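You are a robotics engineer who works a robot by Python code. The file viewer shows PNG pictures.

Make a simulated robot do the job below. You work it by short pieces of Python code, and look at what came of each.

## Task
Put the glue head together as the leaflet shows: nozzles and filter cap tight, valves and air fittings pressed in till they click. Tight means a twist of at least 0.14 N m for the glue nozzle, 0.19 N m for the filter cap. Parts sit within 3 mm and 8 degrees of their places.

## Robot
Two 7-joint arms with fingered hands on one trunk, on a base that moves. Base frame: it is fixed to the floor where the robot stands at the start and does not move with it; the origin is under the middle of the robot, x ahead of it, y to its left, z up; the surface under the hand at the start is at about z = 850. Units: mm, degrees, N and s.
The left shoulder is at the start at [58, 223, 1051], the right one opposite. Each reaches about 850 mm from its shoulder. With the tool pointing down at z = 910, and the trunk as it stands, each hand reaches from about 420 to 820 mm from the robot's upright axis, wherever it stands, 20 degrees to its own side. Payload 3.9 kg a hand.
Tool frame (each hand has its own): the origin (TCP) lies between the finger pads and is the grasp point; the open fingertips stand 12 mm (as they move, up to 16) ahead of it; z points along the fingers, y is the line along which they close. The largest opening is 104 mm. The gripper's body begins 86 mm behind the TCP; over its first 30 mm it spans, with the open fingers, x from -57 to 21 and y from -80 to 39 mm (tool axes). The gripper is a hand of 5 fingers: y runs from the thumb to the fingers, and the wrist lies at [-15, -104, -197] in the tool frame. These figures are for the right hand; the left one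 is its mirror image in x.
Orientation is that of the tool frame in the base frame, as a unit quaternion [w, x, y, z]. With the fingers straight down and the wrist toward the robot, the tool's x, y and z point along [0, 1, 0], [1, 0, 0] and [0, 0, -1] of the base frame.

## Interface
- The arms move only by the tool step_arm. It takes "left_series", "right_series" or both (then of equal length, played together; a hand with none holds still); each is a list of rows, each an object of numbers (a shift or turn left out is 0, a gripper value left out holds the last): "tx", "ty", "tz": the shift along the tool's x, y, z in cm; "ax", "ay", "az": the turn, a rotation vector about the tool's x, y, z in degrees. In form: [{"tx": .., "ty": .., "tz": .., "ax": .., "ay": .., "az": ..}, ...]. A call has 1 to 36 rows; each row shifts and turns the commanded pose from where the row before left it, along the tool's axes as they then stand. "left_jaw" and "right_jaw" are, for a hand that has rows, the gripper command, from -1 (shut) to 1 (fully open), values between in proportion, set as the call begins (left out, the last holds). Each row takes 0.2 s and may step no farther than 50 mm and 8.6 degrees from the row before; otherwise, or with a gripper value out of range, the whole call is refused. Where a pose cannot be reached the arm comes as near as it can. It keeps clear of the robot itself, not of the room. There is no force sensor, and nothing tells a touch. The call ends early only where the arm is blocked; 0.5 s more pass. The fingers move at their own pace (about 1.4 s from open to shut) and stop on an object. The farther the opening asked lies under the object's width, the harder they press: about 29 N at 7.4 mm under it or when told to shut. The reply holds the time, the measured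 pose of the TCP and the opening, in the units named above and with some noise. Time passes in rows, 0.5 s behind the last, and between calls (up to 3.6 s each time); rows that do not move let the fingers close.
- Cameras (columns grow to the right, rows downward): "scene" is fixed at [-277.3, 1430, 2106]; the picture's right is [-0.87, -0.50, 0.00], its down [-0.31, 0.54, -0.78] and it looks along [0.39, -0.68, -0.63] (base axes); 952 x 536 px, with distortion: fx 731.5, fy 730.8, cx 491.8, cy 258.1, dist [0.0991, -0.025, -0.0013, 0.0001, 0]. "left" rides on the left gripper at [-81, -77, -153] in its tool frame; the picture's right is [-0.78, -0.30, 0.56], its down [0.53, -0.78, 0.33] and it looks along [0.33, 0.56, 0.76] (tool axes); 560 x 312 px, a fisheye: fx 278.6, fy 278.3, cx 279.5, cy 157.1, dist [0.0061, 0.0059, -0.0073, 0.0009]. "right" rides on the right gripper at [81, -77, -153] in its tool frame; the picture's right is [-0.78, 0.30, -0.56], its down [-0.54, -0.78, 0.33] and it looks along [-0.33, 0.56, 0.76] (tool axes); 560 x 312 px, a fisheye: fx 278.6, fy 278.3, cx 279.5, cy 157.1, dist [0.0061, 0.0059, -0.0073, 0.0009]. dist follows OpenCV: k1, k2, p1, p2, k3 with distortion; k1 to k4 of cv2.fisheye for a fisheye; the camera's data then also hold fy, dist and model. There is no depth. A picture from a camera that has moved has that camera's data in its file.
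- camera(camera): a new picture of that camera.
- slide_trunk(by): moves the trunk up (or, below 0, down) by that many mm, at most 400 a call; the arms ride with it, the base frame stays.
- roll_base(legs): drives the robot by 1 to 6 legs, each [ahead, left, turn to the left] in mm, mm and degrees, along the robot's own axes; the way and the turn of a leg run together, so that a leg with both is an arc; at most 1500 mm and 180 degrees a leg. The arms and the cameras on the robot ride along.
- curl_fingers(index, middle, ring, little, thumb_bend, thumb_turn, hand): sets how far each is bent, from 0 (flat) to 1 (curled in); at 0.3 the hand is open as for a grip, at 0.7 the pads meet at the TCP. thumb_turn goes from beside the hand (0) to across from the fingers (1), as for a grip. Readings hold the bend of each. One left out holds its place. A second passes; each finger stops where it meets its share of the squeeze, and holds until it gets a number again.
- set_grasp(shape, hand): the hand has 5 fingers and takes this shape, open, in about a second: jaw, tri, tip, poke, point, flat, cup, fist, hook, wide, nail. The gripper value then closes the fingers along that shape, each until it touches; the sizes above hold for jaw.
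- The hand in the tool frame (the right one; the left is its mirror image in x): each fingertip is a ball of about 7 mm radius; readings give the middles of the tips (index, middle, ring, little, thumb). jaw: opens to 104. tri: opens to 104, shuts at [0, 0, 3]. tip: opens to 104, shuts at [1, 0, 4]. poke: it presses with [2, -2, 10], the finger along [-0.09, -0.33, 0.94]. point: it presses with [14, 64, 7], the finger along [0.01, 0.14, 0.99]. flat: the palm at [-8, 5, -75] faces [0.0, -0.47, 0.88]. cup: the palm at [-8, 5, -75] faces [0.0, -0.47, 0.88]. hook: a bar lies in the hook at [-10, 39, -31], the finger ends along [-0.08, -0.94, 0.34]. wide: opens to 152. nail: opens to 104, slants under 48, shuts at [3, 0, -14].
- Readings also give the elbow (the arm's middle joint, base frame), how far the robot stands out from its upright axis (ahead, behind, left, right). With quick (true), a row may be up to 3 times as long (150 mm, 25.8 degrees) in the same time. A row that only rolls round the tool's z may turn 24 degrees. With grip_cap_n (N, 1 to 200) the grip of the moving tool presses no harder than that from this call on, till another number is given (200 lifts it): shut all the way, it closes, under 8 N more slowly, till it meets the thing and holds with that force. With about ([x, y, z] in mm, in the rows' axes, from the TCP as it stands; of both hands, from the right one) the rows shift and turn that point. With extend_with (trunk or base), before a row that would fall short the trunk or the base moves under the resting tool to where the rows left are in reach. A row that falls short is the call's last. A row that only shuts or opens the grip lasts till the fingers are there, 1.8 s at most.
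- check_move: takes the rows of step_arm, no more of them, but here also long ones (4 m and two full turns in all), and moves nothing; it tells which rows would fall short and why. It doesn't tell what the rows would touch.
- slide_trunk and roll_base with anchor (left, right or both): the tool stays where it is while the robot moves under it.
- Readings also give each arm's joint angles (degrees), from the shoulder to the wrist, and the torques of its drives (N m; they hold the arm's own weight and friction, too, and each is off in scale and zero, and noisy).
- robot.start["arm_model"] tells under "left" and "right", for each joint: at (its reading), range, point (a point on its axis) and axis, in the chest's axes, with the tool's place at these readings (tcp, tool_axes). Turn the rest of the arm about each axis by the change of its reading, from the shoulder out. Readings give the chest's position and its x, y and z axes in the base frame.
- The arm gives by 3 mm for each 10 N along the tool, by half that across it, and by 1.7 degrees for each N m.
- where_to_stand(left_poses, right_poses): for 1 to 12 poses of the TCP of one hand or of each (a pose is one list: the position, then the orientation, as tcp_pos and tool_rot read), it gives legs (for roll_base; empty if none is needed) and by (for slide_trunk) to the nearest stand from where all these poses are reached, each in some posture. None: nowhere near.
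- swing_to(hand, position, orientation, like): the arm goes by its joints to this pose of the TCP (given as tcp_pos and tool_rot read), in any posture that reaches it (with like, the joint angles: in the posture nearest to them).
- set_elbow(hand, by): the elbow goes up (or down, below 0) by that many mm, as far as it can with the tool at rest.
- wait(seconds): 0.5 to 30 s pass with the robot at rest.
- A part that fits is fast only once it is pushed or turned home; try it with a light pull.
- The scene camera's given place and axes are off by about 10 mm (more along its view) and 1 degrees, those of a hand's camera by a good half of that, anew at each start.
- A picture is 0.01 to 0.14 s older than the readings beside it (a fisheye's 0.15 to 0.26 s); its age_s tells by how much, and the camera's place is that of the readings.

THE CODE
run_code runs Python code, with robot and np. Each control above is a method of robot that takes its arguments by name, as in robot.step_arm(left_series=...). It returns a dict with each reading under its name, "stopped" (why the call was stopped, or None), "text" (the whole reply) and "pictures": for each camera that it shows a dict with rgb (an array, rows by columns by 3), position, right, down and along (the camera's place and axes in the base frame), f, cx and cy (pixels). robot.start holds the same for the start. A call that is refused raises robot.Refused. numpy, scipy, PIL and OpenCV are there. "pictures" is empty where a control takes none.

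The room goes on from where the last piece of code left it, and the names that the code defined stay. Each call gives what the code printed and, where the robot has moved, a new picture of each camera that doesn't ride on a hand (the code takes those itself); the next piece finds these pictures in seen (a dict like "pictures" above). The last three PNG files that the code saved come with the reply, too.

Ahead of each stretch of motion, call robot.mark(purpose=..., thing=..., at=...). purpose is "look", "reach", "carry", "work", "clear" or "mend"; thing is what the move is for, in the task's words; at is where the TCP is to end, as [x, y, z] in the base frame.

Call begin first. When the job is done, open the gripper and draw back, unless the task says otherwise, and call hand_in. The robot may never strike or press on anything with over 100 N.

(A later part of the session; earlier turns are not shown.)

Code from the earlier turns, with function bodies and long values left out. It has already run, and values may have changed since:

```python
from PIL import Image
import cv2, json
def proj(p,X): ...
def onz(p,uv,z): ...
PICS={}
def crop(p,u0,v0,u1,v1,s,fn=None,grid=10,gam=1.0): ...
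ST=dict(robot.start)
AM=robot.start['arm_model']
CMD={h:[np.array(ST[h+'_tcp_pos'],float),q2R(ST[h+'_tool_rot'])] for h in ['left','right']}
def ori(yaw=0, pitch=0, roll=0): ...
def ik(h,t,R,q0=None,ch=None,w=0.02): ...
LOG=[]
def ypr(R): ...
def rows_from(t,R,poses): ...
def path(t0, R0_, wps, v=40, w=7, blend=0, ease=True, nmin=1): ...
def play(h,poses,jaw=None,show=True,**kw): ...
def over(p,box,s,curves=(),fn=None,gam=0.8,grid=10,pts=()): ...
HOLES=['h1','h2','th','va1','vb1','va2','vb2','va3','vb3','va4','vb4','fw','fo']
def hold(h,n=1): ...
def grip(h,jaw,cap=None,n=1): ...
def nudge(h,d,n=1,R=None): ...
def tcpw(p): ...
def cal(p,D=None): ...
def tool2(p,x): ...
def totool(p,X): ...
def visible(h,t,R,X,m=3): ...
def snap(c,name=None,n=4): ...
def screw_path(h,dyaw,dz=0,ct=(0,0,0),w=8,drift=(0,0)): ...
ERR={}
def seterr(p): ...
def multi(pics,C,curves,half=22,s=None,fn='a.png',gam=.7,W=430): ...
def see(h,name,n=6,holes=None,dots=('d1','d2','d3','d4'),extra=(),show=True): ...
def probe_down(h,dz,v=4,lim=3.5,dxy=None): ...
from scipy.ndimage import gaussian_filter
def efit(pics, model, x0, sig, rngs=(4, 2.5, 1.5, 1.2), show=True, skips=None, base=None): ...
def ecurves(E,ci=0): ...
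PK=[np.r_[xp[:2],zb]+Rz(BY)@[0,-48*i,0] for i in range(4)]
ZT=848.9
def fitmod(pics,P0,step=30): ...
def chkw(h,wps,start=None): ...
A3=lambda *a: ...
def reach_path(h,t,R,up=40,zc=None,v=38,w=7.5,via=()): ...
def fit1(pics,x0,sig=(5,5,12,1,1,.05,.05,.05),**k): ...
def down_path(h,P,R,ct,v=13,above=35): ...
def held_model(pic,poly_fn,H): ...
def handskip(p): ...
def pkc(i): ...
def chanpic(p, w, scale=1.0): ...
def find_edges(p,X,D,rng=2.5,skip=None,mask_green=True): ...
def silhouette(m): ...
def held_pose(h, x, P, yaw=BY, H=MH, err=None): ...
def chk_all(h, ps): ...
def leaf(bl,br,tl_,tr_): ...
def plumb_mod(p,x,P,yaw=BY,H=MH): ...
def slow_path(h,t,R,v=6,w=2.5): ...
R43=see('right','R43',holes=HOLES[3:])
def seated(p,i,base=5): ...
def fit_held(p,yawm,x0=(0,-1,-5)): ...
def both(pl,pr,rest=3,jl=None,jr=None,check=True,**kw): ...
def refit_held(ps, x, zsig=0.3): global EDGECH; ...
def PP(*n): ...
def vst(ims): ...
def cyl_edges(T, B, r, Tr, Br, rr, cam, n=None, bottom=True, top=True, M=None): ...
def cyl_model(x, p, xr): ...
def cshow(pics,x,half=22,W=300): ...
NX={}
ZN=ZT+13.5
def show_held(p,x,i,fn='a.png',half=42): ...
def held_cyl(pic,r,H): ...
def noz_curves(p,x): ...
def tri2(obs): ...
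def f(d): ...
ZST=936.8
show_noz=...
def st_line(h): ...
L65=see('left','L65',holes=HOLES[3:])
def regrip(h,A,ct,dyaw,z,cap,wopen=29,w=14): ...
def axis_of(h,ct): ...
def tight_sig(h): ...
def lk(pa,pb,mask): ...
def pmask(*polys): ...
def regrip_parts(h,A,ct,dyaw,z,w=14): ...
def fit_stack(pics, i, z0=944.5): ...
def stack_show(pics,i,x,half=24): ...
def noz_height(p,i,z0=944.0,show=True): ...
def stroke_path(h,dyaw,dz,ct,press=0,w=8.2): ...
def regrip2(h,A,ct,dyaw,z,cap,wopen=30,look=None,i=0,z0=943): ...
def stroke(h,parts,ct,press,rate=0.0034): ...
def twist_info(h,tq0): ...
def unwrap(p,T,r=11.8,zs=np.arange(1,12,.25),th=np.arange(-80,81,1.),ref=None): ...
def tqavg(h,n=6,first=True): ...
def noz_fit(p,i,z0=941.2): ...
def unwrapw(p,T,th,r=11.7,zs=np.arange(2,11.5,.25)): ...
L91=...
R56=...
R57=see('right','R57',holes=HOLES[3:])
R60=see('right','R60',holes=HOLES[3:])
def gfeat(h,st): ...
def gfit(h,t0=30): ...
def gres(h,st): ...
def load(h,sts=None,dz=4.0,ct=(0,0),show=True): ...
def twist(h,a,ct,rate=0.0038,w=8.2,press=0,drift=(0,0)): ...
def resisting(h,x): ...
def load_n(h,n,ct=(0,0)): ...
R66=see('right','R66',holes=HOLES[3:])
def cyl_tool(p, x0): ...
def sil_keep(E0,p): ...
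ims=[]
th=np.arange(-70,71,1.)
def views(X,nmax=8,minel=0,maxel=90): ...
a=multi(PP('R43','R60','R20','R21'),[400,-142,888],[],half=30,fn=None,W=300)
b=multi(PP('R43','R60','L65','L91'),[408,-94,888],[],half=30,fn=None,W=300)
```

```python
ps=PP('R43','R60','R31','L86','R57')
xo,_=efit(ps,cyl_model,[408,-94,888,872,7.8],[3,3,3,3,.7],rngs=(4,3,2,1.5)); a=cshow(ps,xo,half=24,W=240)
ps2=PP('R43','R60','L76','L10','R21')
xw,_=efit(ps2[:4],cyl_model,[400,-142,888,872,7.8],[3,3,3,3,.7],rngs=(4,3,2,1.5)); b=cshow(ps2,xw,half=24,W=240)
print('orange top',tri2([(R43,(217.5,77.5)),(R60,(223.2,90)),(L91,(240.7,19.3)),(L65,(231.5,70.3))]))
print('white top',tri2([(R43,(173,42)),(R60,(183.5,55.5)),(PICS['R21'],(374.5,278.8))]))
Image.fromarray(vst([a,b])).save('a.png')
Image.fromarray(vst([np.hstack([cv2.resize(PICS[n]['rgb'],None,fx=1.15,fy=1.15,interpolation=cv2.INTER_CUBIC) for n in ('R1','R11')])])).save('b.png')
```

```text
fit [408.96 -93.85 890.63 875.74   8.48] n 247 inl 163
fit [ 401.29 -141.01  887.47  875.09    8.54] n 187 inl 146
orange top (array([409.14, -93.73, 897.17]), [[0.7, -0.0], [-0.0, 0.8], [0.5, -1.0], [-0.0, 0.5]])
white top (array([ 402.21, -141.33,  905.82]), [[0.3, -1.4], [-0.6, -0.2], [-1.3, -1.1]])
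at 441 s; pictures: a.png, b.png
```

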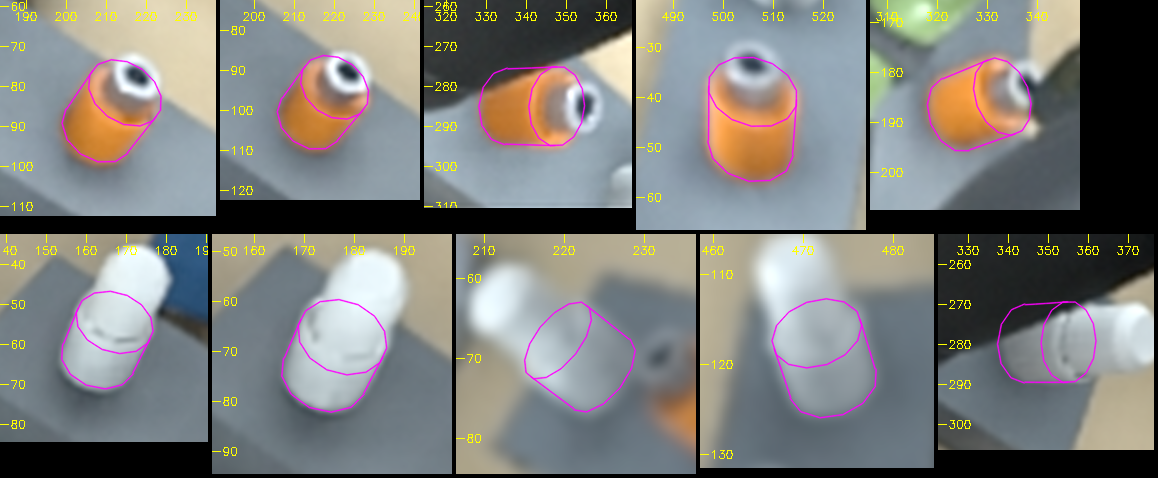

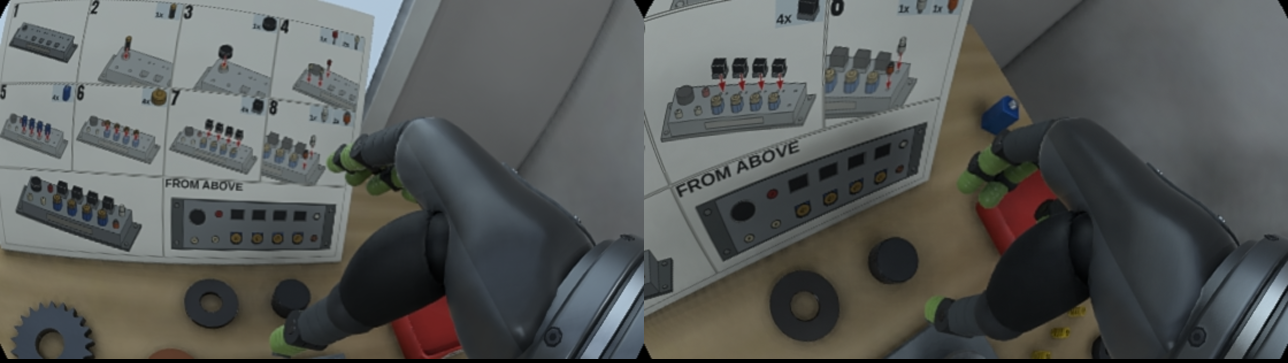

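```python
robot.mark(purpose='reach',thing='glue nozzle',at=[float(v) for v in CMD['left'][0]])
c,C=CMD['right']; Rr=ori(70); tr=np.array([401.5,-141.2,945.])-np.array([-1.5,-3,4])
pr=path(c,C,[(c+[0,0,36],C)],v=14,ease=False); pr[0]=(c+(pr[0][0]-c)*.5,C)
pr+=path(*pr[-1],[(np.array([510,30,982.]),ori(-22)),(np.r_[tr[:2]+[10,10],965],ori(65)),(tr,Rr)],v=26,w=7.5,blend=1.3)
# left: close during the first rows, then lift and swing round
c,C=CMD['left']; c1=c+C@np.array([0.3,0,0.5]); Rl=ori(122); tl=np.r_[PK[1][:2],ZST+12.8+6]-Rl@np.array([-.3,-.5,0])-np.array([-2,-1,5.5])
pl=[(c1,C)]*7+path(c1,C,[(c1+[0,0,28],C)],v=12,ease=False)
pl+=path(*pl[-1],[(np.array([385,150,965.]),ori(-62)),(np.array([470,150,982.]),ori(-25)),(np.array([510,100,982.]),ori(60)),(np.r_[tl[:2],975],Rl),(tl,Rl)],v=22,w=7.8,blend=1.2)
print(len(pl),len(pr))
robot.mark(purpose='carry',thing='glue nozzle',at=[float(v) for v in tl])
if both(pl,pr,jl=-1,jr=34/52-1,grip_cap_n=14):
    L93=see('left','L93',holes=HOLES[3:]); R67=snap('right','R67',6); print(ST['left_fingertips'])
    xnl,n=cyl_tool(L93,[-.3,-1,0]); print(xnl,n)
    show_noz(L93,xnl,1)
    Image.fromarray(np.hstack([L93['rgb'],R67['rgb']])).save('c.png')
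```

```text
40 21
[451.4] left tcp [527.3  56.4 955.8] ypr [122.27   0.3   -0.21] err [-2.06 -0.01  5.7 ] rerr [ 0.36 -0.02  0.27] w 15.4 stopped None
    q [129.3, -8.2, -130.6, 52.7, 132.2, -114.8, 165.5] tq [16.78, 3.39, 2.72, -4.43, -0.14, -0.85, -0.05]
[451.4] right tcp [ 403.6 -142.7  946.2] ypr [71. -0.  0.] err [ 0.6 -4.5  5.2] rerr [0. 0. 1.] w 34.9 stopped None
    q [106.9, 60.7, -79.5, 122.6, 107.1, -65.4, -8.0] tq [12.18, -1.72, 6.12, -1.55, 0.25, 0.7, -0.03]
L93 lm ['va1', 'vb1', 'va2', 'vb2', 'va3', 'd1', 'd2', 'd3'] PE [-0.51 -1.17 -0.07 -0.11  0.01  0.29] tcp [526.1   55.59 956.27] ERR [-3.26 -0.82  6.17]
[[-9.7, 13.6, 3.2], [9.1, 13.3, 4.1], [24.8, -4.0, -65.2], [37.6, -5.2, -70.8], [0.9, -17.0, 3.6]]
[-0.37 -1.69 -0.   -0.   -0.  ] 16
bottom - stud top [-0.55 -0.74  6.17]
at 451 s; pictures: scene, a.png, c.png
```

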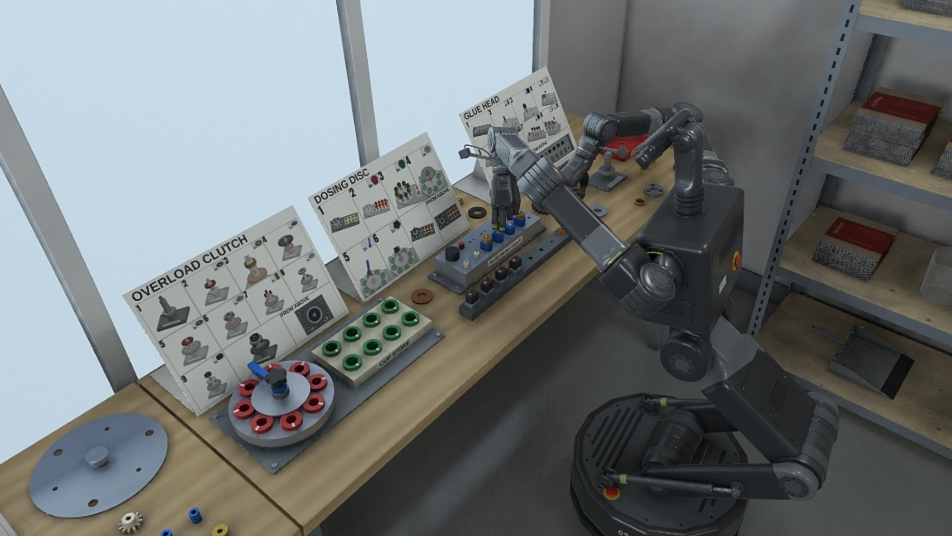

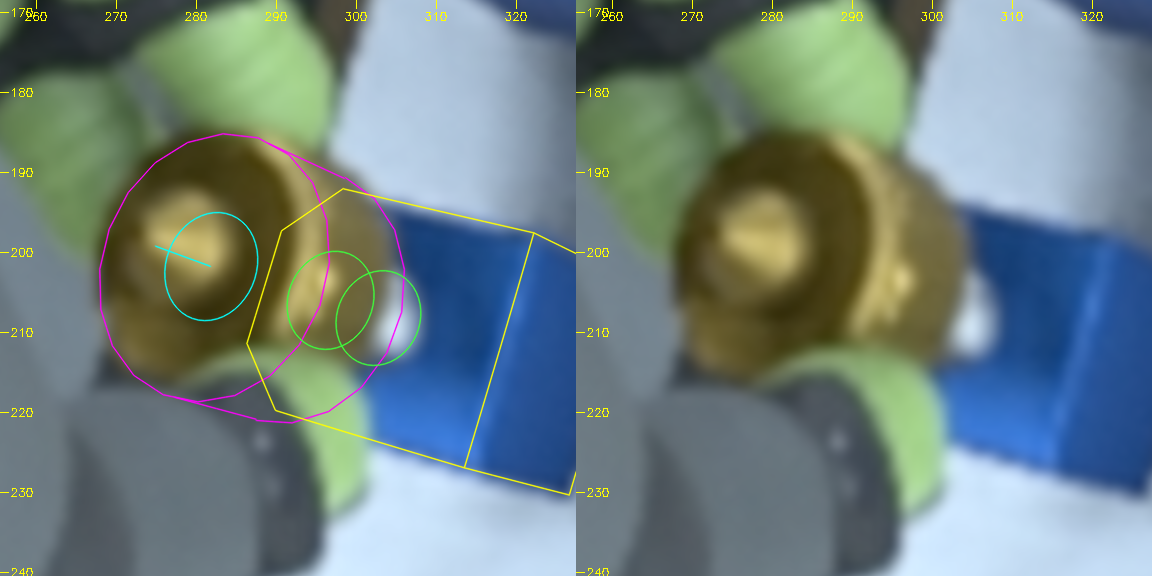

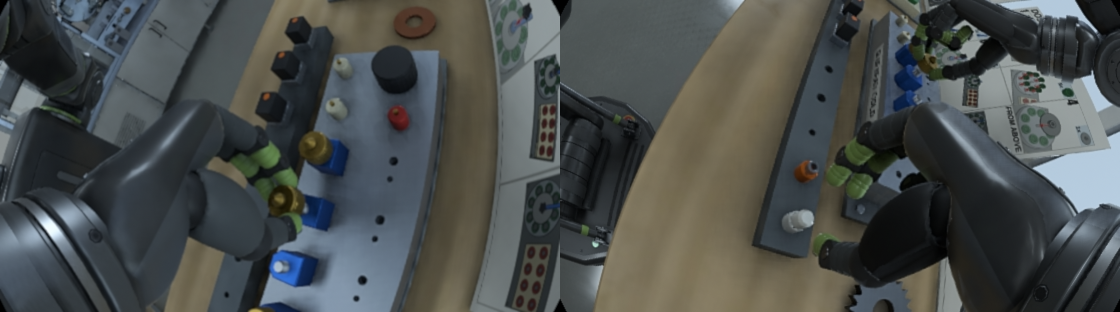

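```python
xnl=np.array([0.2,-0.4,0,0,0])
c,C=CMD['left']; ps=path(c,C,[(c+[2.0,.15,-2.5],C),(c+[2.0,.15,-9.0],C)],v=2.6)
play('left',ps,show=False); load('left')
ok=probe_down('left',4.2,v=2.2,lim=2.5); load('left')
L94=see('left','L94',holes=HOLES[3:]); show_noz(L94,xnl,1); print(ST['left_fingertips'])
ctl=(0,-0.7,0)
for a in (280,275,265,255):
    ps=screw_path('left',-a,dz=-a*0.0038,ct=ctl,w=8.2); r=robot.check_move(left_series=rows_from(*CMD['left'],ps[1::2]+[ps[-1]]))
    print(a,r['text'][:200])
    if r['text'].startswith('every'): break
```

```text
t 452.8 yaw 122 F_tool [-0.5 -0.4  1.3] Mz -0.032 +- 0.059 thumb [0.9, -17.0, 3.6]
[454.0] down 4.2 F [ 0.65  0.64 -1.78] derr [-0.51 -1.01 -0.03] w 16.4
   t 454.0 yaw 122 F_tool [-1.4 -0.4  2.8] Mz -0.037 +- 0.059 thumb [-1.6, -17.7, 3.3]
L94 lm ['va1', 'vb1', 'va2', 'vb2', 'va3', 'd1', 'd3'] PE [ 0.2  -0.63 -0.48  0.2   0.05  0.1 ] tcp [528.08  55.47 944.26] ERR [-3.28 -1.09  7.36]
bottom - stud top [ 0.26 -0.01 -5.85]
[[-8.6, 11.9, 2.9], [8.2, 12.9, 2.9], [24.8, -4.0, -65.2], [37.6, -5.2, -70.8], [-1.6, -17.7, 3.3]]
280 every row is in reach
left fingertips at the last pose, as now bent (base frame): [[514.0, 59.0, 939.0], [519.0, 43.0, 939.0], [541.0, 34.0, 1007.0], [547.0, 23.0, 1013.0], [544.0, 62.0, 939.0]]
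at 454 s; pictures: scene, a.png
```

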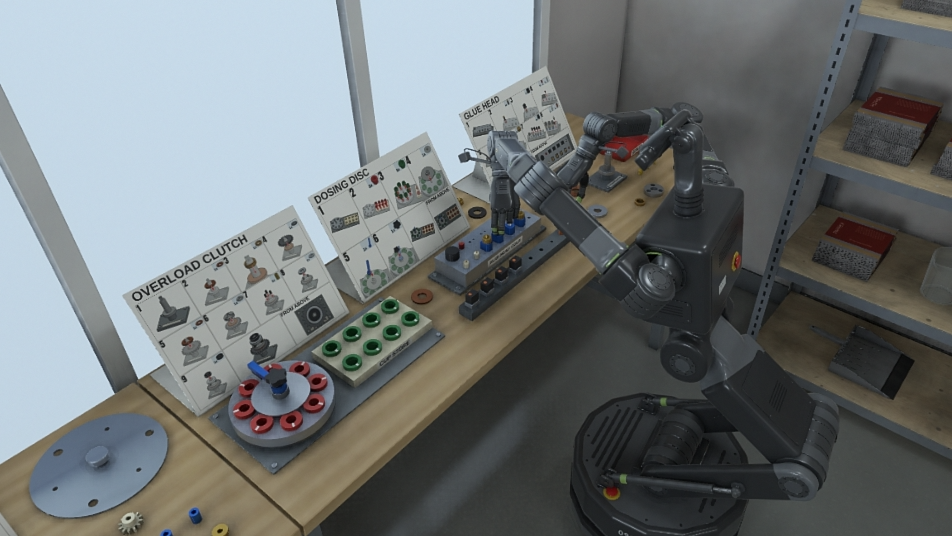

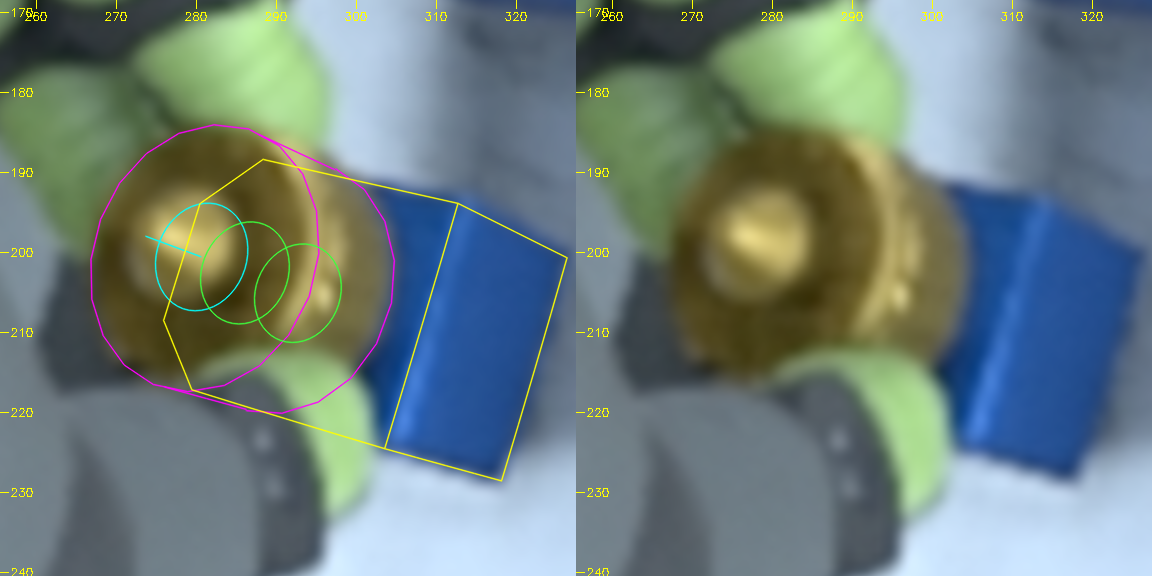

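```python
robot.mark(purpose='work',thing='glue nozzle',at=[float(v) for v in CMD['left'][0]-[0,0,3]])
AX=axis_of('left',ctl); print(AX)
def back(h,A,ct,a,ztrue,name,i,z0):
    pre,ps=regrip_parts(h,A,ct,a,ztrue-ERRZ[h])
    play(h,hold(h,1)+pre+ps+[ps[-1]],jaw=30/52-1,show=False)
    p=see(h,name,holes=HOLES[3:]); x=noz_height(p,i,z0); xt,n=cyl_tool(p,totool(p,np.r_[PK[i][:2],x[0]])); print('   in tool',xt[:3],n,ST['stopped']); ERRZ[h]=ERR[h][2]; return p,x[0],xt
ERRZ={'left':6.0,'right':4.0}
twist('left',280,ctl,press=0.8)
if not ST['stopped']:
    L95,zt,xt=back('left',AX,ctl,280,944.0,'L95',1,945)
    over(cal(L95),(245,160,335,250),7,[],gam=.6,grid=10,fn='a.png')
```

```text
[531.73  55.97 936.9 ]
   t 461.7 yaw -158 F_tool [-0.6 -0.1 -0.2] Mz -0.085 +- 0.054 thumb [1.5, -16.4, 3.9]
      tips [[-9.0, 13.6, 4.5], [9.6, 11.7, 3.2], [1.5, -16.4, 3.9]] w 15.6
L95 lm ['va1', 'vb1', 'va2', 'vb2', 'va3', 'd1', 'd2', 'd3'] PE [ 2.17  0.72 -0.04 -0.18 -0.    0.36] tcp [528.77  56.09 944.61] ERR [-2.59 -0.47  6.61]
L95 yaw 123 module [ 0.66 -0.34] -9.0 42 nozzle top, side [944.56  -0.48] 46
   in tool [ 0.65 -0.52  0.05] 40 None
at 468 s; pictures: scene, a.png
```

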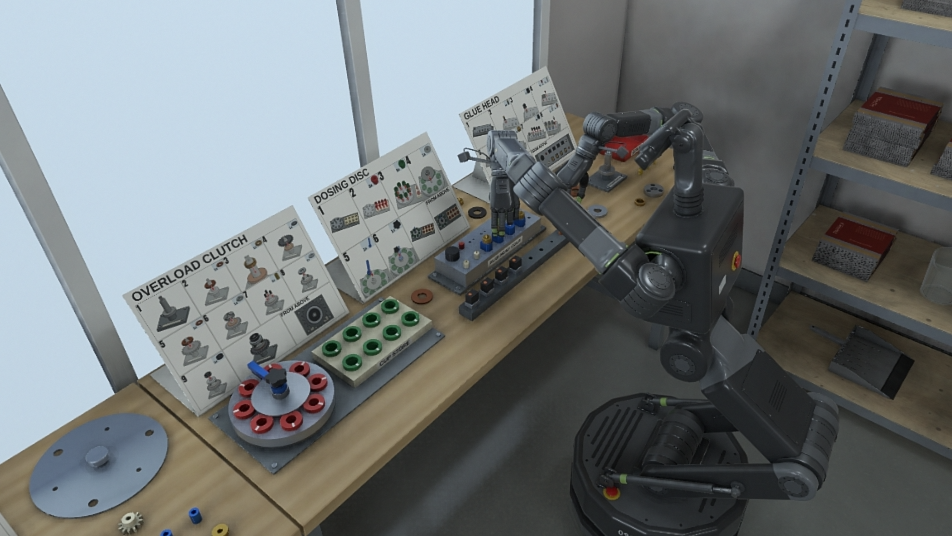

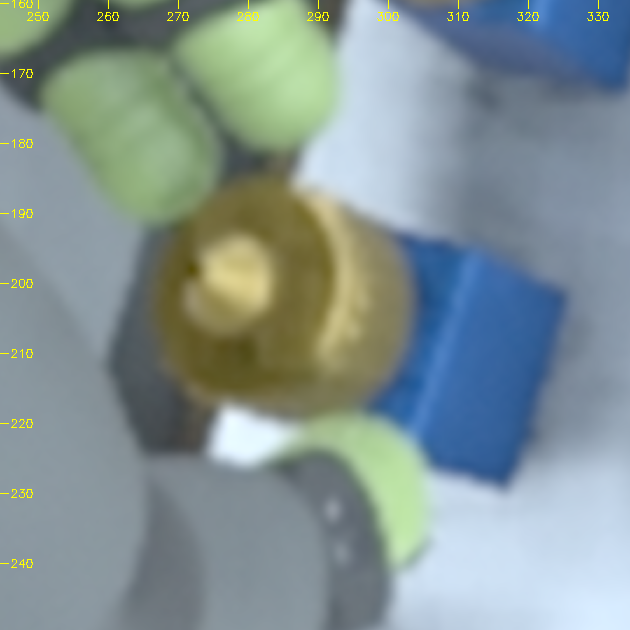

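```python
for k,(name,zt_) in enumerate((('L96',943.5),('L97',942.4))):
    grip('left',-1,15); x=twist('left',280,ctl,press=1.0)
    if ST['stopped'] or x[5]<-0.15: break
    p,zt,xt=back('left',AX,ctl,280,zt_-0.9,name,1,zt_)
    if ST['stopped']: break
over(cal(p),(245,160,335,250),7,[],gam=.6,grid=10,fn='a.png');
```

```text
[469.6] grip left 18.3 [[-8.5, 14.9, 4.0], [8.7, 16.5, 3.7], [-0.1, -16.6, 3.0]] None
   t 477.7 yaw -157 F_tool [ 1.  -0.5 -2.8] Mz 0.059 +- 0.054 thumb [0.0, -16.5, 2.1]
      tips [[-8.5, 12.0, 3.9], [9.7, 15.4, 3.9], [0.0, -16.5, 2.1]] w 17.1
L96 lm ['va1', 'vb1', 'va2', 'vb2', 'va3', 'd1', 'd2', 'd3'] PE [ 0.41  0.2  -1.34 -0.1   0.02  0.28] tcp [528.12  55.38 945.16] ERR [-3.24 -1.18  9.17]
L96 yaw 123 module [0.7  0.43] -9.2 33 nozzle top, side [942.96   0.09] 38
   in tool [-0.39 -0.18  2.2 ] 33 None
[486.0] grip left 17.5 [[-8.6, 13.3, 4.5], [8.8, 14.1, 3.9], [-0.5, -17.0, 2.0]] None
   t 493.7 yaw -157 F_tool [ 0.1 -0.4 -0.8] Mz 0.047 +- 0.054 thumb [-0.3, -15.5, 2.2]
      tips [[-9.3, 13.0, 3.9], [8.8, 14.1, 3.9], [-0.3, -15.5, 2.2]] w 15.3
L97 lm ['va1', 'vb1', 'va2', 'vb2', 'va3', 'd3'] PE [ 0.4  -1.58  0.89  0.04  0.04  0.09] tcp [528.22  54.91 942.87] ERR [-3.13 -1.65 10.54]
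L97 yaw 123 module [ 0.61 -0.2 ] -9.0 42 nozzle top, side [942.77  -0.34] 45
   in tool [-0.45  0.1   0.1 ] 36 None
at 501 s; pictures: scene, a.png
```

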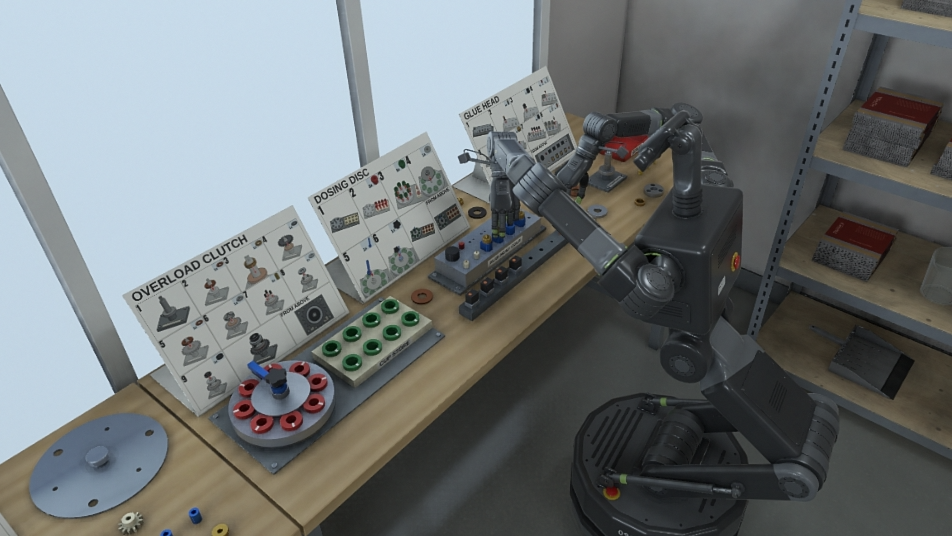

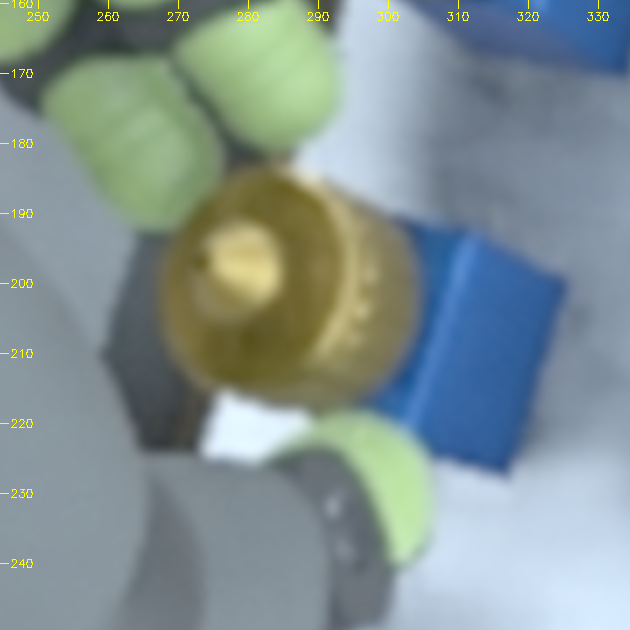

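```python
play('left',nudge('left',CMD['left'][1]@np.array([-.3,.5,1.4]),1),show=False); grip('left',-1,16)
def finish(h,ct,first=212,steps=(24,12,8,8,8,8),goal=-0.22,rate=0.0075):
    x=twist(h,first,ct,rate=rate)
    if x[5]<-0.15: return
    for a in steps:
        x=twist(h,a,ct,w=6)
        if x[5]<-0.1: x=load_n(h,1,ct[:2])
        if x[5]<goal or ST['stopped'] or abs(ST[h+'_fingertips'][4][0])>4.5: break
finish('left',ctl,steps=(24,12,8,8))
L98=see('left','L98',holes=HOLES[3:]); over(cal(L98),(245,160,335,250),7,[],gam=.6,grid=10,fn='a.png');
```

```text
[502.5] grip left 16.7 [[-8.8, 13.3, 3.2], [9.1, 14.1, 4.1], [-1.1, -17.2, 3.1]] None
   t 508.5 yaw -89 F_tool [2.2 0.  4.8] Mz -0.07 +- 0.056 thumb [-0.1, -15.8, 3.8]
      tips [[-8.4, 12.7, 3.6], [8.6, 13.1, 4.5], [-0.1, -15.8, 3.8]] w 14.0
   t 510.1 yaw -113 F_tool [ 1.9 -0.5  4.7] Mz -0.064 +- 0.054 thumb [-0.9, -16.0, 3.1]
      tips [[-8.4, 12.7, 3.6], [9.0, 13.3, 3.3], [-0.9, -16.0, 3.1]] w 14.1
   t 511.1 yaw -125 F_tool [ 1.7 -1.   3.4] Mz -0.145 +- 0.054 thumb [-1.9, -15.5, 2.2]
      tips [[-7.7, 14.0, 4.1], [10.3, 13.2, 3.8], [-1.9, -15.5, 2.2]] w 14.9
   t 511.6 yaw -125 F_tool [ 1.3 -0.9  3.3] Mz -0.105 +- 0.043 thumb [-1.9, -15.5, 2.2]
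   t 512.5 yaw -133 F_tool [ 2.5 -2.4  2.8] Mz -0.208 +- 0.054 thumb [-1.9, -15.5, 2.2]
      tips [[-7.7, 14.0, 4.1], [9.3, 13.7, 3.3], [-1.9, -15.5, 2.2]] w 15.3
   t 513.0 yaw -133 F_tool [ 2.4 -2.3  2.9] Mz -0.169 +- 0.043 thumb [-1.9, -15.5, 2.2]
   t 514.0 yaw -141 F_tool [ 1.8 -0.8  3.3] Mz -0.171 +- 0.053 thumb [-1.9, -15.5, 2.2]
      tips [[-7.7, 14.0, 4.1], [9.3, 13.7, 3.3], [-1.9, -15.5, 2.2]] w 15.4
   t 514.5 yaw -141 F_tool [ 1.5 -0.9  3.2] Mz -0.201 +- 0.043 thumb [-1.9, -15.5, 2.2]
L98 lm ['d3', 'd4'] PE [-0.3  -1.34  0.05 -0.01  0.   -0.01] tcp [527.64  54.79 939.34] ERR [-3.52 -1.33 10.2 ]
at 514 s; pictures: scene, a.png
```

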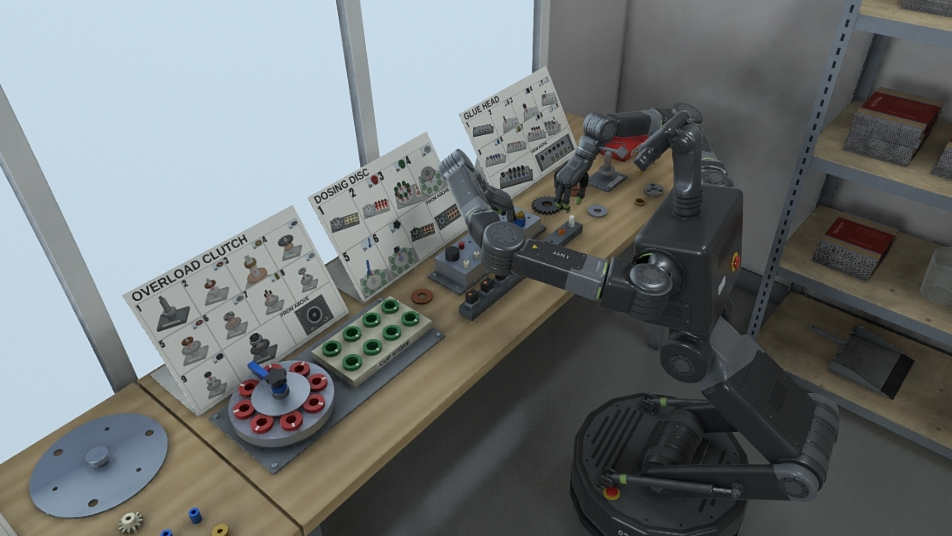

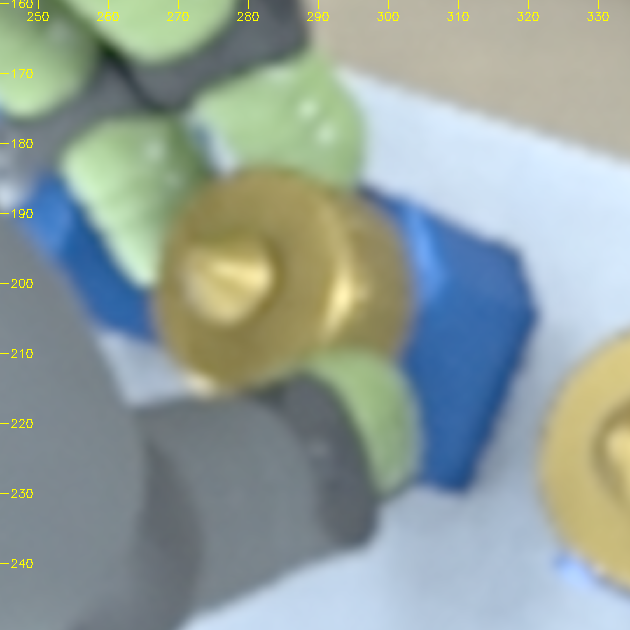

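```python
for a in (9,7):
    twist('left',a,ctl,w=6); x=load_n('left',1,ctl[:2])
    if x[5]<-0.245 or abs(ST['left_fingertips'][4][0])>4.5: break
L99=snap('left','L99',4); over(cal(L99),(245,160,335,250),7,[],gam=.6,grid=10,fn='a.png');
```

```text
t 515.4 yaw -150 F_tool [-2.8 -1.7  3.1] Mz -0.2 +- 0.054 thumb [5.6, -14.5, 1.8]
      tips [[-8.9, 13.4, 4.4], [7.7, 12.7, 3.2], [5.6, -14.5, 1.8]] w 14.2
   t 515.9 yaw -150 F_tool [-3.2 -1.8  3. ] Mz -0.213 +- 0.043 thumb [5.6, -14.5, 1.8]
at 516 s; pictures: scene, a.png
```

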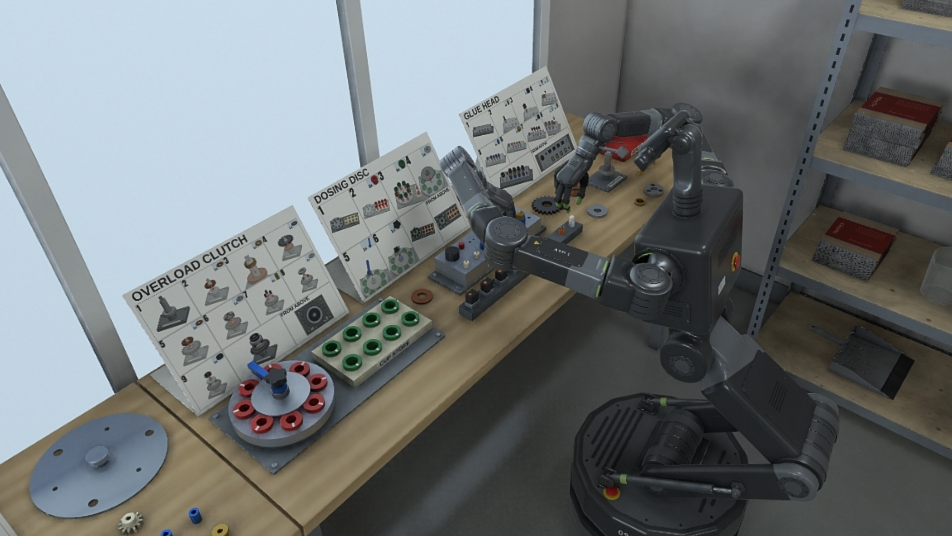

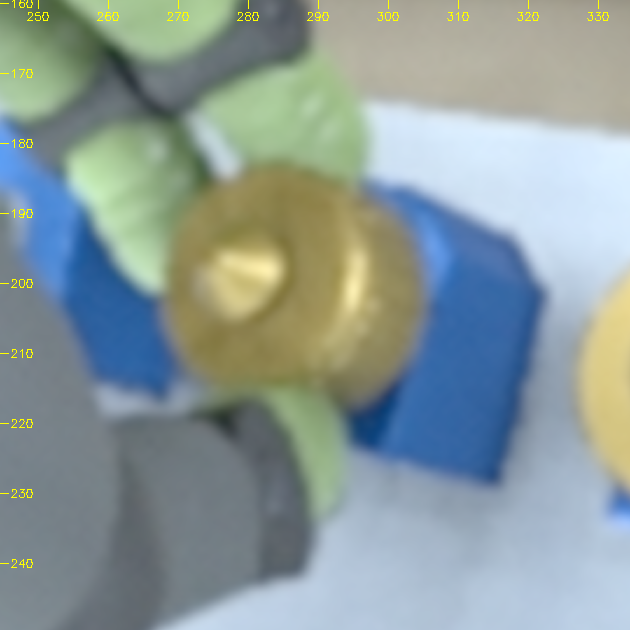

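```python
robot.mark(purpose='clear',thing='glue nozzle',at=[float(v) for v in CMD['left'][0]+[0,0,40]])
play('left',hold('left',1),jaw=33/52-1,show=False); load('left')
L100=see('left','L100',holes=HOLES[3:]); noz_height(L100,1,941.2)
print('corners',onz(cal(R56),(116,90),ZT+3),onz(cal(R56),(52,226),ZT+3),onz(cal(R57),(116,90),ZT+3))
LEAF=[(np.array([665,-15,852.]),np.array([812,-36,1113.]),np.array([.16,.987,0])*425),(np.array([638,-148,852.]),np.array([792,-174,1111.]),np.array([-.286,-.958,0])*400)]
def box(x,y,z,s=10): return np.stack(np.meshgrid(*[np.linspace(a,b,int(abs(b-a)/s)+2) for a,b in (x,y,z)]),-1).reshape(-1,3)
def ball(c,r):
    v=np.random.RandomState(0).randn(150,3); return np.array(c)+r*v/np.linalg.norm(v,axis=1)[:,None]
HP={'fingers':np.vstack([box((-18,18),(-42,48),(-50,12)),box((18,46),(-15,45),(-50,-26))]),'body':box((-24,58),(-80,48),(-130,-50)),'wrist':np.vstack([ball((15,-104,-197),55),ball((15,-70,-150),48)]),'cam':np.vstack([ball((-81,-77,-153),32),ball((-55,-90,-185),20)])}
def leafdist(h,poses):
    out={}
    for k,P in HP.items():
        P=P*([1,1,1] if h=='left' else [-1,1,1]); best=(1e9,)
        for j,(t,R) in enumerate(poses):
            W=t+ERR[h]+P@R.T
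            for i,(A,B,E) in enumerate(LEAF):
                u=np.clip((W-A)@(B-A)/((B-A)@(B-A)),0,1); v=np.clip((W-A)@E/(E@E),0,1); d=np.linalg.norm(W-(A+u[:,None]*(B-A)+v[:,None]*E),axis=1).min()
                if d<best[0]: best=(round(float(d),1),j,i)
        out[k]=best
    return out
for yaw in (-16,-12,-9,-5,0):
    for rl in (0,-3,3):
        R=ori(yaw,0,rl); t=np.r_[NX['n4'][:2],ZN]-ERR['left']
        print(yaw,rl,R[:,2].round(2),leafdist('left',[(t+[0,0,z],R) for z in (0,20,40,70,100,130)]))
```

```text
t 517.4 yaw -150 F_tool [ 0.1 -0.1 -0.3] Mz -0.027 +- 0.054 thumb [-0.1, -24.1, 2.9]
L100 lm ['vb1', 'd2', 'd3', 'd4'] PE [-0.77  0.16 -0.66 -0.02  0.03  0.05] tcp [527.05  55.28 938.13] ERR [-4.05 -0.93  9.02]
L100 yaw -150 module [0.05 0.86] -9.3 44 nozzle top, side [941.44  -0.11] 51
corners [[ 642.99 -146.96  851.9 ]] [[664.87 -11.72 851.9 ]] [[ 641.99 -148.57  851.9 ]]
-16 0 [ 0.  0. -1.] {'fingers': (30.1, 5, 0), 'body': (9.3, 0, 0), 'wrist': (23.8, 0, 0), 'cam': (29.5, 0, 1)}
-16 -3 [-0.01 -0.05 -1.  ] {'fingers': (28.2, 5, 0), 'body': (6.5, 0, 0), 'wrist': (17.9, 0, 0), 'cam': (31.7, 0, 1)}
-16 3 [ 0.01  0.05 -1.  ] {'fingers': (31.5, 5, 0), 'body': (12.0, 0, 0), 'wrist': (30.0, 0, 0), 'cam': (27.1, 0, 1)}
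-12 0 [ 0.  0. -1.] {'fingers': (30.8, 5, 0), 'body': (14.8, 0, 0), 'wrist': (28.8, 0, 0), 'cam': (24.6, 0, 1)}
-12 -3 [-0.01 -0.05 -1.  ] {'fingers': (28.6, 4, 0), 'body': (11.0, 0, 0), 'wrist': (23.1, 0, 0), 'cam': (27.2, 0, 1)}
-12 3 [ 0.01  0.05 -1.  ] {'fingers': (32.2, 5, 0), 'body': (17.8, 0, 0), 'wrist': (34.7, 0, 0), 'cam': (21.9, 0, 1)}
-9 0 [ 0.  0. -1.] {'fingers': (31.5, 4, 0), 'body': (18.7, 0, 0), 'wrist': (32.5, 0, 0), 'cam': (21.0, 0, 1)}
-9 -3 [-0.01 -0.05 -1.  ] {'fingers': (29.0, 4, 0), 'body': (12.5, 0, 0), 'wrist': (27.1, 0, 0), 'cam': (23.8, 0, 1)}
-9 3 [ 0.01  0.05 -1.  ] {'fingers': (33.0, 5, 0), 'body': (21.3, 0, 0), 'wrist': (37.4, 0, 1), 'cam': (18.2, 0, 1)}
-5 0 [ 0.  0. -1.] {'fingers': (31.7, 5, 0), 'body': (17.4, 5, 0), 'wrist': (37.5, 0, 0), 'cam': (16.5, 0, 1)}
-5 -3 [-0.   -0.05 -1.  ] {'fingers': (29.1, 5, 0), 'body': (11.5, 5, 0), 'wrist': (32.1, 0, 0), 'cam': (19.4, 0, 1)}
-5 3 [ 0.    0.05 -1.  ] {'fingers': (33.6, 5, 0), 'body': (22.1, 5, 0), 'wrist': (33.0, 0, 1), 'cam': (13.7, 0, 1)}
0 0 [ 0.  0. -1.] {'fingers': (30.7, 5, 0), 'body': (13.6, 5, 0), 'wrist': (33.2, 0, 1), 'cam': (12.1, 0, 1)}
0 -3 [ 0.   -0.05 -1.  ] {'fingers': (28.3, 5, 0), 'body': (7.5, 5, 0), 'wrist': (37.0, 0, 0), 'cam': (14.5, 0, 1)}
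0 3 [ 0.    0.05 -1.  ] {'fingers': (33.2, 5, 0), 'body': (19.4, 5, 0), 'wrist': (27.6, 0, 1), 'cam': (10.4, 0, 1)}
at 517 s; pictures: scene
```

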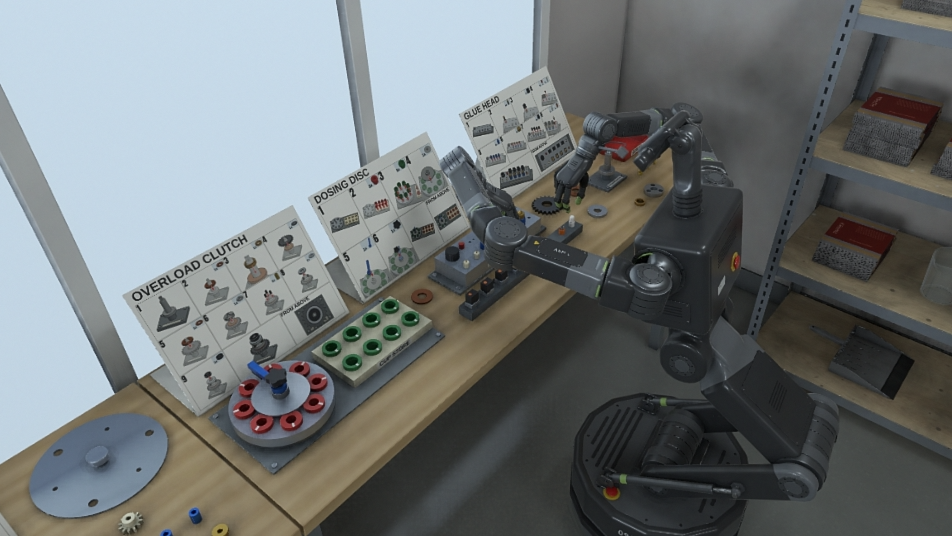

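```python
c,C=CMD['left']; e=np.array([-4,-1.5,9.5]); Rl=ori(-9,0,1.5); tl=np.r_[NX['n4'][:2],ZN+35]-Rl@np.array([0,-.5,0])-e
ps=path(c,C,[(c+[0,0,36],C)],v=14,ease=False); ps[0]=(c+(ps[0][0]-c)*.5,C)
ps+=path(*ps[-1],[(np.array([545,20,985.])-e,ori(-90)),(np.array([610,-80,985.])-e,ori(-12)),(np.array([715,-101,945.])-e,Rl),(tl,Rl)],v=20,w=7.8,blend=1.5)
print(len(ps),leafdist('left',ps+[(tl-[0,0,35],Rl)]))
r=robot.check_move(left_series=rows_from(c,C,ps[1::2]+[ps[-1],(tl-[0,0,35],Rl)])); print(r['text'][:300])
if r['text'].startswith('every'):
    robot.mark(purpose='reach',thing='glue nozzle',at=[float(v) for v in tl-[0,0,35]])
    play('left',ps[:4],show=False) if False else None
    play('left',ps+[ps[-1]]*3)
    L101=snap('left','L101',6); seterr(L101)
    xn4,_=efit([L101],cyl_model,list(NX['n4'][:2])+[ZT+13,ZT+.6,11.85],[4,4,.2,.2,.1],rngs=(5,3,2,1.5)); print(totool(L101,np.r_[xn4[:2],ZN]),ERR['left'])
    Image.fromarray(np.hstack([cshow([L101],xn4,W=312),np.pad(L101['rgb'],((0,0),(0,0),(0,0)))[:cshow([L101],xn4,W=312).shape[0]] ]) if False else L101['rgb']).save('a.png'); Image.fromarray(cshow([L101],xn4,W=400)).save('b.png')
    S=snap('scene','S22',3); crop(S,400,110,560,250,6,'c.png')
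```

```text
32 {'fingers': (31.7, 25, 0), 'body': (19.6, 32, 0), 'wrist': (34.5, 32, 0), 'cam': (19.2, 32, 1)}
left hand would fall short: row 14, 15, 16, 17, 18 (row 14: joint 2 at its end (1 is at the shoulder); short by 8.0 mm and 0.0 degrees; no clear posture reaches the last pose from here; it does with the base 100.0 mm ahead and 0.0 to the left; with extend_with the robot looks for a place from which
at 517 s; pictures: scene
```

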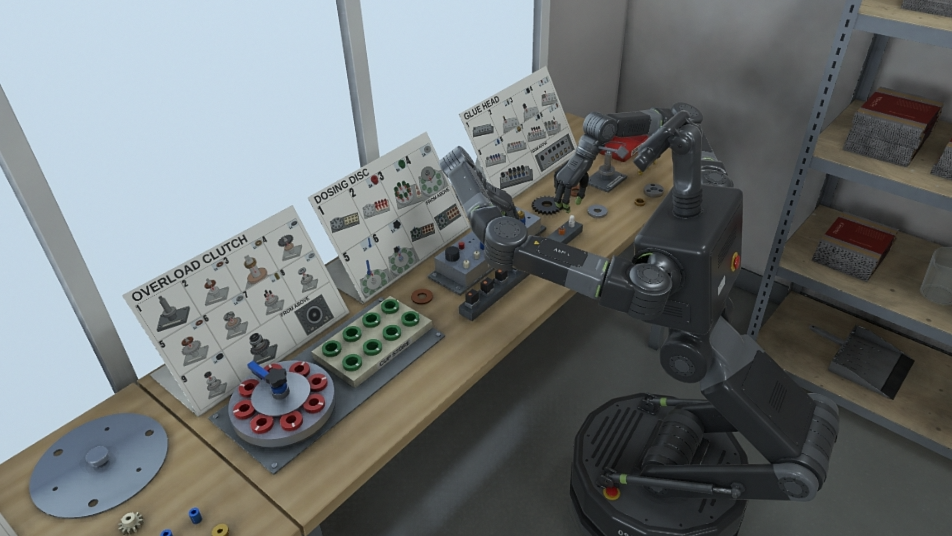

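```python
print(r['text'][:700]); print(ST['stands out'],ST['robot x, y, heading'],ST['trunk travel left (down, up)'],AM['left']['range'])
P4=np.r_[NX['n4'][:2],ZN]
for yaw,pt,rl in ((-9,0,0),(-14,0,-3),(-14,6,-3),(-14,-6,-3),(-20,0,0)):
    R=ori(yaw,pt,rl); q,e=ik('left',P4,R,[130,-5,-110,60,80,-90,90],w=0.002); print('left',yaw,pt,rl,R[:,2].round(2),round(e,1),q.round(0))
ERR['right']=np.array([0,-4,5.])
res=[]
for yaw in (-25,-20,-15,-10,-5,0,5):
    for rl in (-14,-10,-6,0):
        for pt in (0,5,-5):
            R=ori(yaw,pt,rl); d=leafdist('right',[(P4-ERR['right']+[-k*.6,k*.1,z],R) for z,k in ((0,0),(25,0),(50,40),(80,100))]); res.append((min(v[0] for v in d.values()),yaw,pt,rl,R[:,2].round(2).tolist(),d))
for x in sorted(res,key=lambda x:-x[0])[:14]: print(x)
```

```text
left hand would fall short: row 14, 15, 16, 17, 18 (row 14: joint 2 at its end (1 is at the shoulder); short by 8.0 mm and 0.0 degrees; no clear posture reaches the last pose from here; it does with the base 100.0 mm ahead and 0.0 to the left; with extend_with the robot looks for a place from which the rows are in reach)
left fingertips at the last pose, as now bent (base frame): [[786.0, -115.0, 858.0], [789.0, -97.0, 859.0], [760.0, -79.0, 920.0], [760.0, -68.0, 927.0], [740.0, -99.0, 860.0]]
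[690.0, 425.0, 340.0, 569.0] [-0.6, 2.4, 0.0] [-173.0, 219.0] [[-66.0, 170.0], [-23.0, 147.0], [-147.0, 147.0], [2.0, 144.0], [-164.0, 164.0], [-115.0, 115.0], [-172.0, 172.0]]
left -9 0 0 [ 0.  0. -1.] 24.3 [ 102.  -23. -113.    7.   97.  -49.   27.]
left -14 0 -3 [-0.01 -0.05 -1.  ] 22.4 [101. -21. -97.   7.  88. -48.  19.]
left -14 6 -3 [ 0.09 -0.08 -0.99] 9.5 [ 100.  -22. -100.    7.   89.  -45.   20.]
left -14 -6 -3 [-0.11 -0.03 -0.99] 35.4 [101. -21. -98.   7.  92. -51.  19.]
left -20 0 0 [ 0.  0. -1.] 23.6 [101. -21. -97.   7.  90. -47.  12.]
(14.5, -10, 5, -14, [0.04, -0.25, -0.97], {'fingers': (22.1, 3, 1), 'body': (16.1, 3, 1), 'wrist': (30.1, 0, 0), 'cam': (14.5, 0, 0)})
(11.9, -10, 5, -10, [0.05, -0.19, -0.98], {'fingers': (19.6, 3, 1), 'body': (11.9, 3, 1), 'wrist': (39.4, 0, 0), 'cam': (19.1, 0, 0)})
(11.8, -10, 0, -10, [-0.03, -0.17, -0.98], {'fingers': (19.9, 3, 1), 'body': (11.8, 3, 1), 'wrist': (35.5, 0, 0), 'cam': (12.6, 0, 0)})
(11.3, -5, 0, -14, [-0.02, -0.24, -0.97], {'fingers': (23.9, 3, 1), 'body': (11.3, 0, 1), 'wrist': (30.7, 0, 0), 'cam': (17.3, 0, 0)})
(10.7, -5, 5, -14, [0.06, -0.25, -0.97], {'fingers': (24.2, 3, 1), 'body': (10.7, 0, 1), 'wrist': (35.7, 0, 0), 'cam': (23.2, 0, 0)})
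(10.7, -5, -5, -14, [-0.11, -0.23, -0.97], {'fingers': (24.1, 3, 1), 'body': (11.7, 0, 1), 'wrist': (26.5, 0, 0), 'cam': (10.7, 0, 0)})
(8.6, -15, 5, -10, [0.04, -0.19, -0.98], {'fingers': (17.3, 3, 1), 'body': (8.6, 3, 1), 'wrist': (33.7, 0, 0), 'cam': (10.6, 0, 0)})
(8.6, -10, 0, -14, [-0.04, -0.24, -0.97], {'fingers': (22.2, 3, 1), 'body': (16.2, 3, 1), 'wrist': (26.4, 0, 0), 'cam': (8.6, 0, 0)})
(8.6, -10, 5, -6, [0.07, -0.12, -0.99], {'fingers': (17.5, 3, 1), 'body': (8.6, 3, 1), 'wrist': (35.1, 0, 1), 'cam': (23.3, 0, 0)})
(8.0, -10, 0, -6, [-0.02, -0.1, -0.99], {'fingers': (17.5, 3, 1), 'body': (8.0, 3, 1), 'wrist': (31.7, 0, 1), 'cam': (16.3, 0, 0)})
(8.0, -10, -5, -6, [-0.1, -0.09, -0.99], {'fingers': (17.4, 3, 1), 'body': (8.0, 3, 1), 'wrist': (26.7, 0, 1), 'cam': (8.5, 0, 0)})
(7.3, -5, 0, -10, [-0.02, -0.17, -0.98], {'fingers': (21.4, 3, 1), 'body': (7.3, 0, 1), 'wrist': (34.1, 0, 1), 'cam': (20.7, 0, 0)})
(7.2, -5, 5, -10, [0.07, -0.18, -0.98], {'fingers': (21.5, 3, 1), 'body': (7.2, 0, 1), 'wrist': (37.9, 0, 1), 'cam': (27.2, 0, 0)})
(7.1, -5, -5, -10, [-0.1, -0.17, -0.98], {'fingers': (21.4, 3, 1), 'body': (7.1, 0, 1), 'wrist': (30.6, 0, 1), 'cam': (13.5, 0, 0)})
at 517 s; pictures: none, as the robot has not moved
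```

```python
def lineov(names,lines,fn):
    ims=[]
    for n in names:
        q=cal(PICS[n]); ims.append(over(q,(0,0,560,312),1,[(np.linspace(a,b,30),0) for a,b in lines],gam=.8,grid=0))
    Image.fromarray(vst([np.hstack(ims[i:i+2]) for i in range(0,len(ims),2)])).save(fn)
def lm(x,p,xr): 
    A=np.r_[x[:2],853]; B=np.r_[x[2:4],1108]; P=np.linspace(A,B,9); return [('e',P[i],P[i+1]) for i in range(8)]
def skipper(p):
    q=cal(p); return None
ng=['R56','R57','R50','R20','R62b','R63']
xg,_=efit(PP(*ng),lm,[642,-148,790,-174],[6,6,8,8],rngs=(4,3,2))
nd=['R0','R23','R32','R50','L59','L55','R47','R20']
xd,_=efit(PP(*nd),lm,[665,-13,809,-36],[6,6,8,8],rngs=(4,3,2))
L2=[(np.r_[xg[:2],853],np.r_[xg[2:],1108]),(np.r_[xd[:2],853],np.r_[xd[2:],1108])]
lineov(['R56','R63','R50','R20','L55','R0'],L2,'a.png')
```

```text
fit [ 638.14 -144.32  793.22 -171.31] n 475 inl 318
fit [663.23 -15.65 811.1  -37.19] n 722 inl 702
at 517 s; pictures: a.png
```

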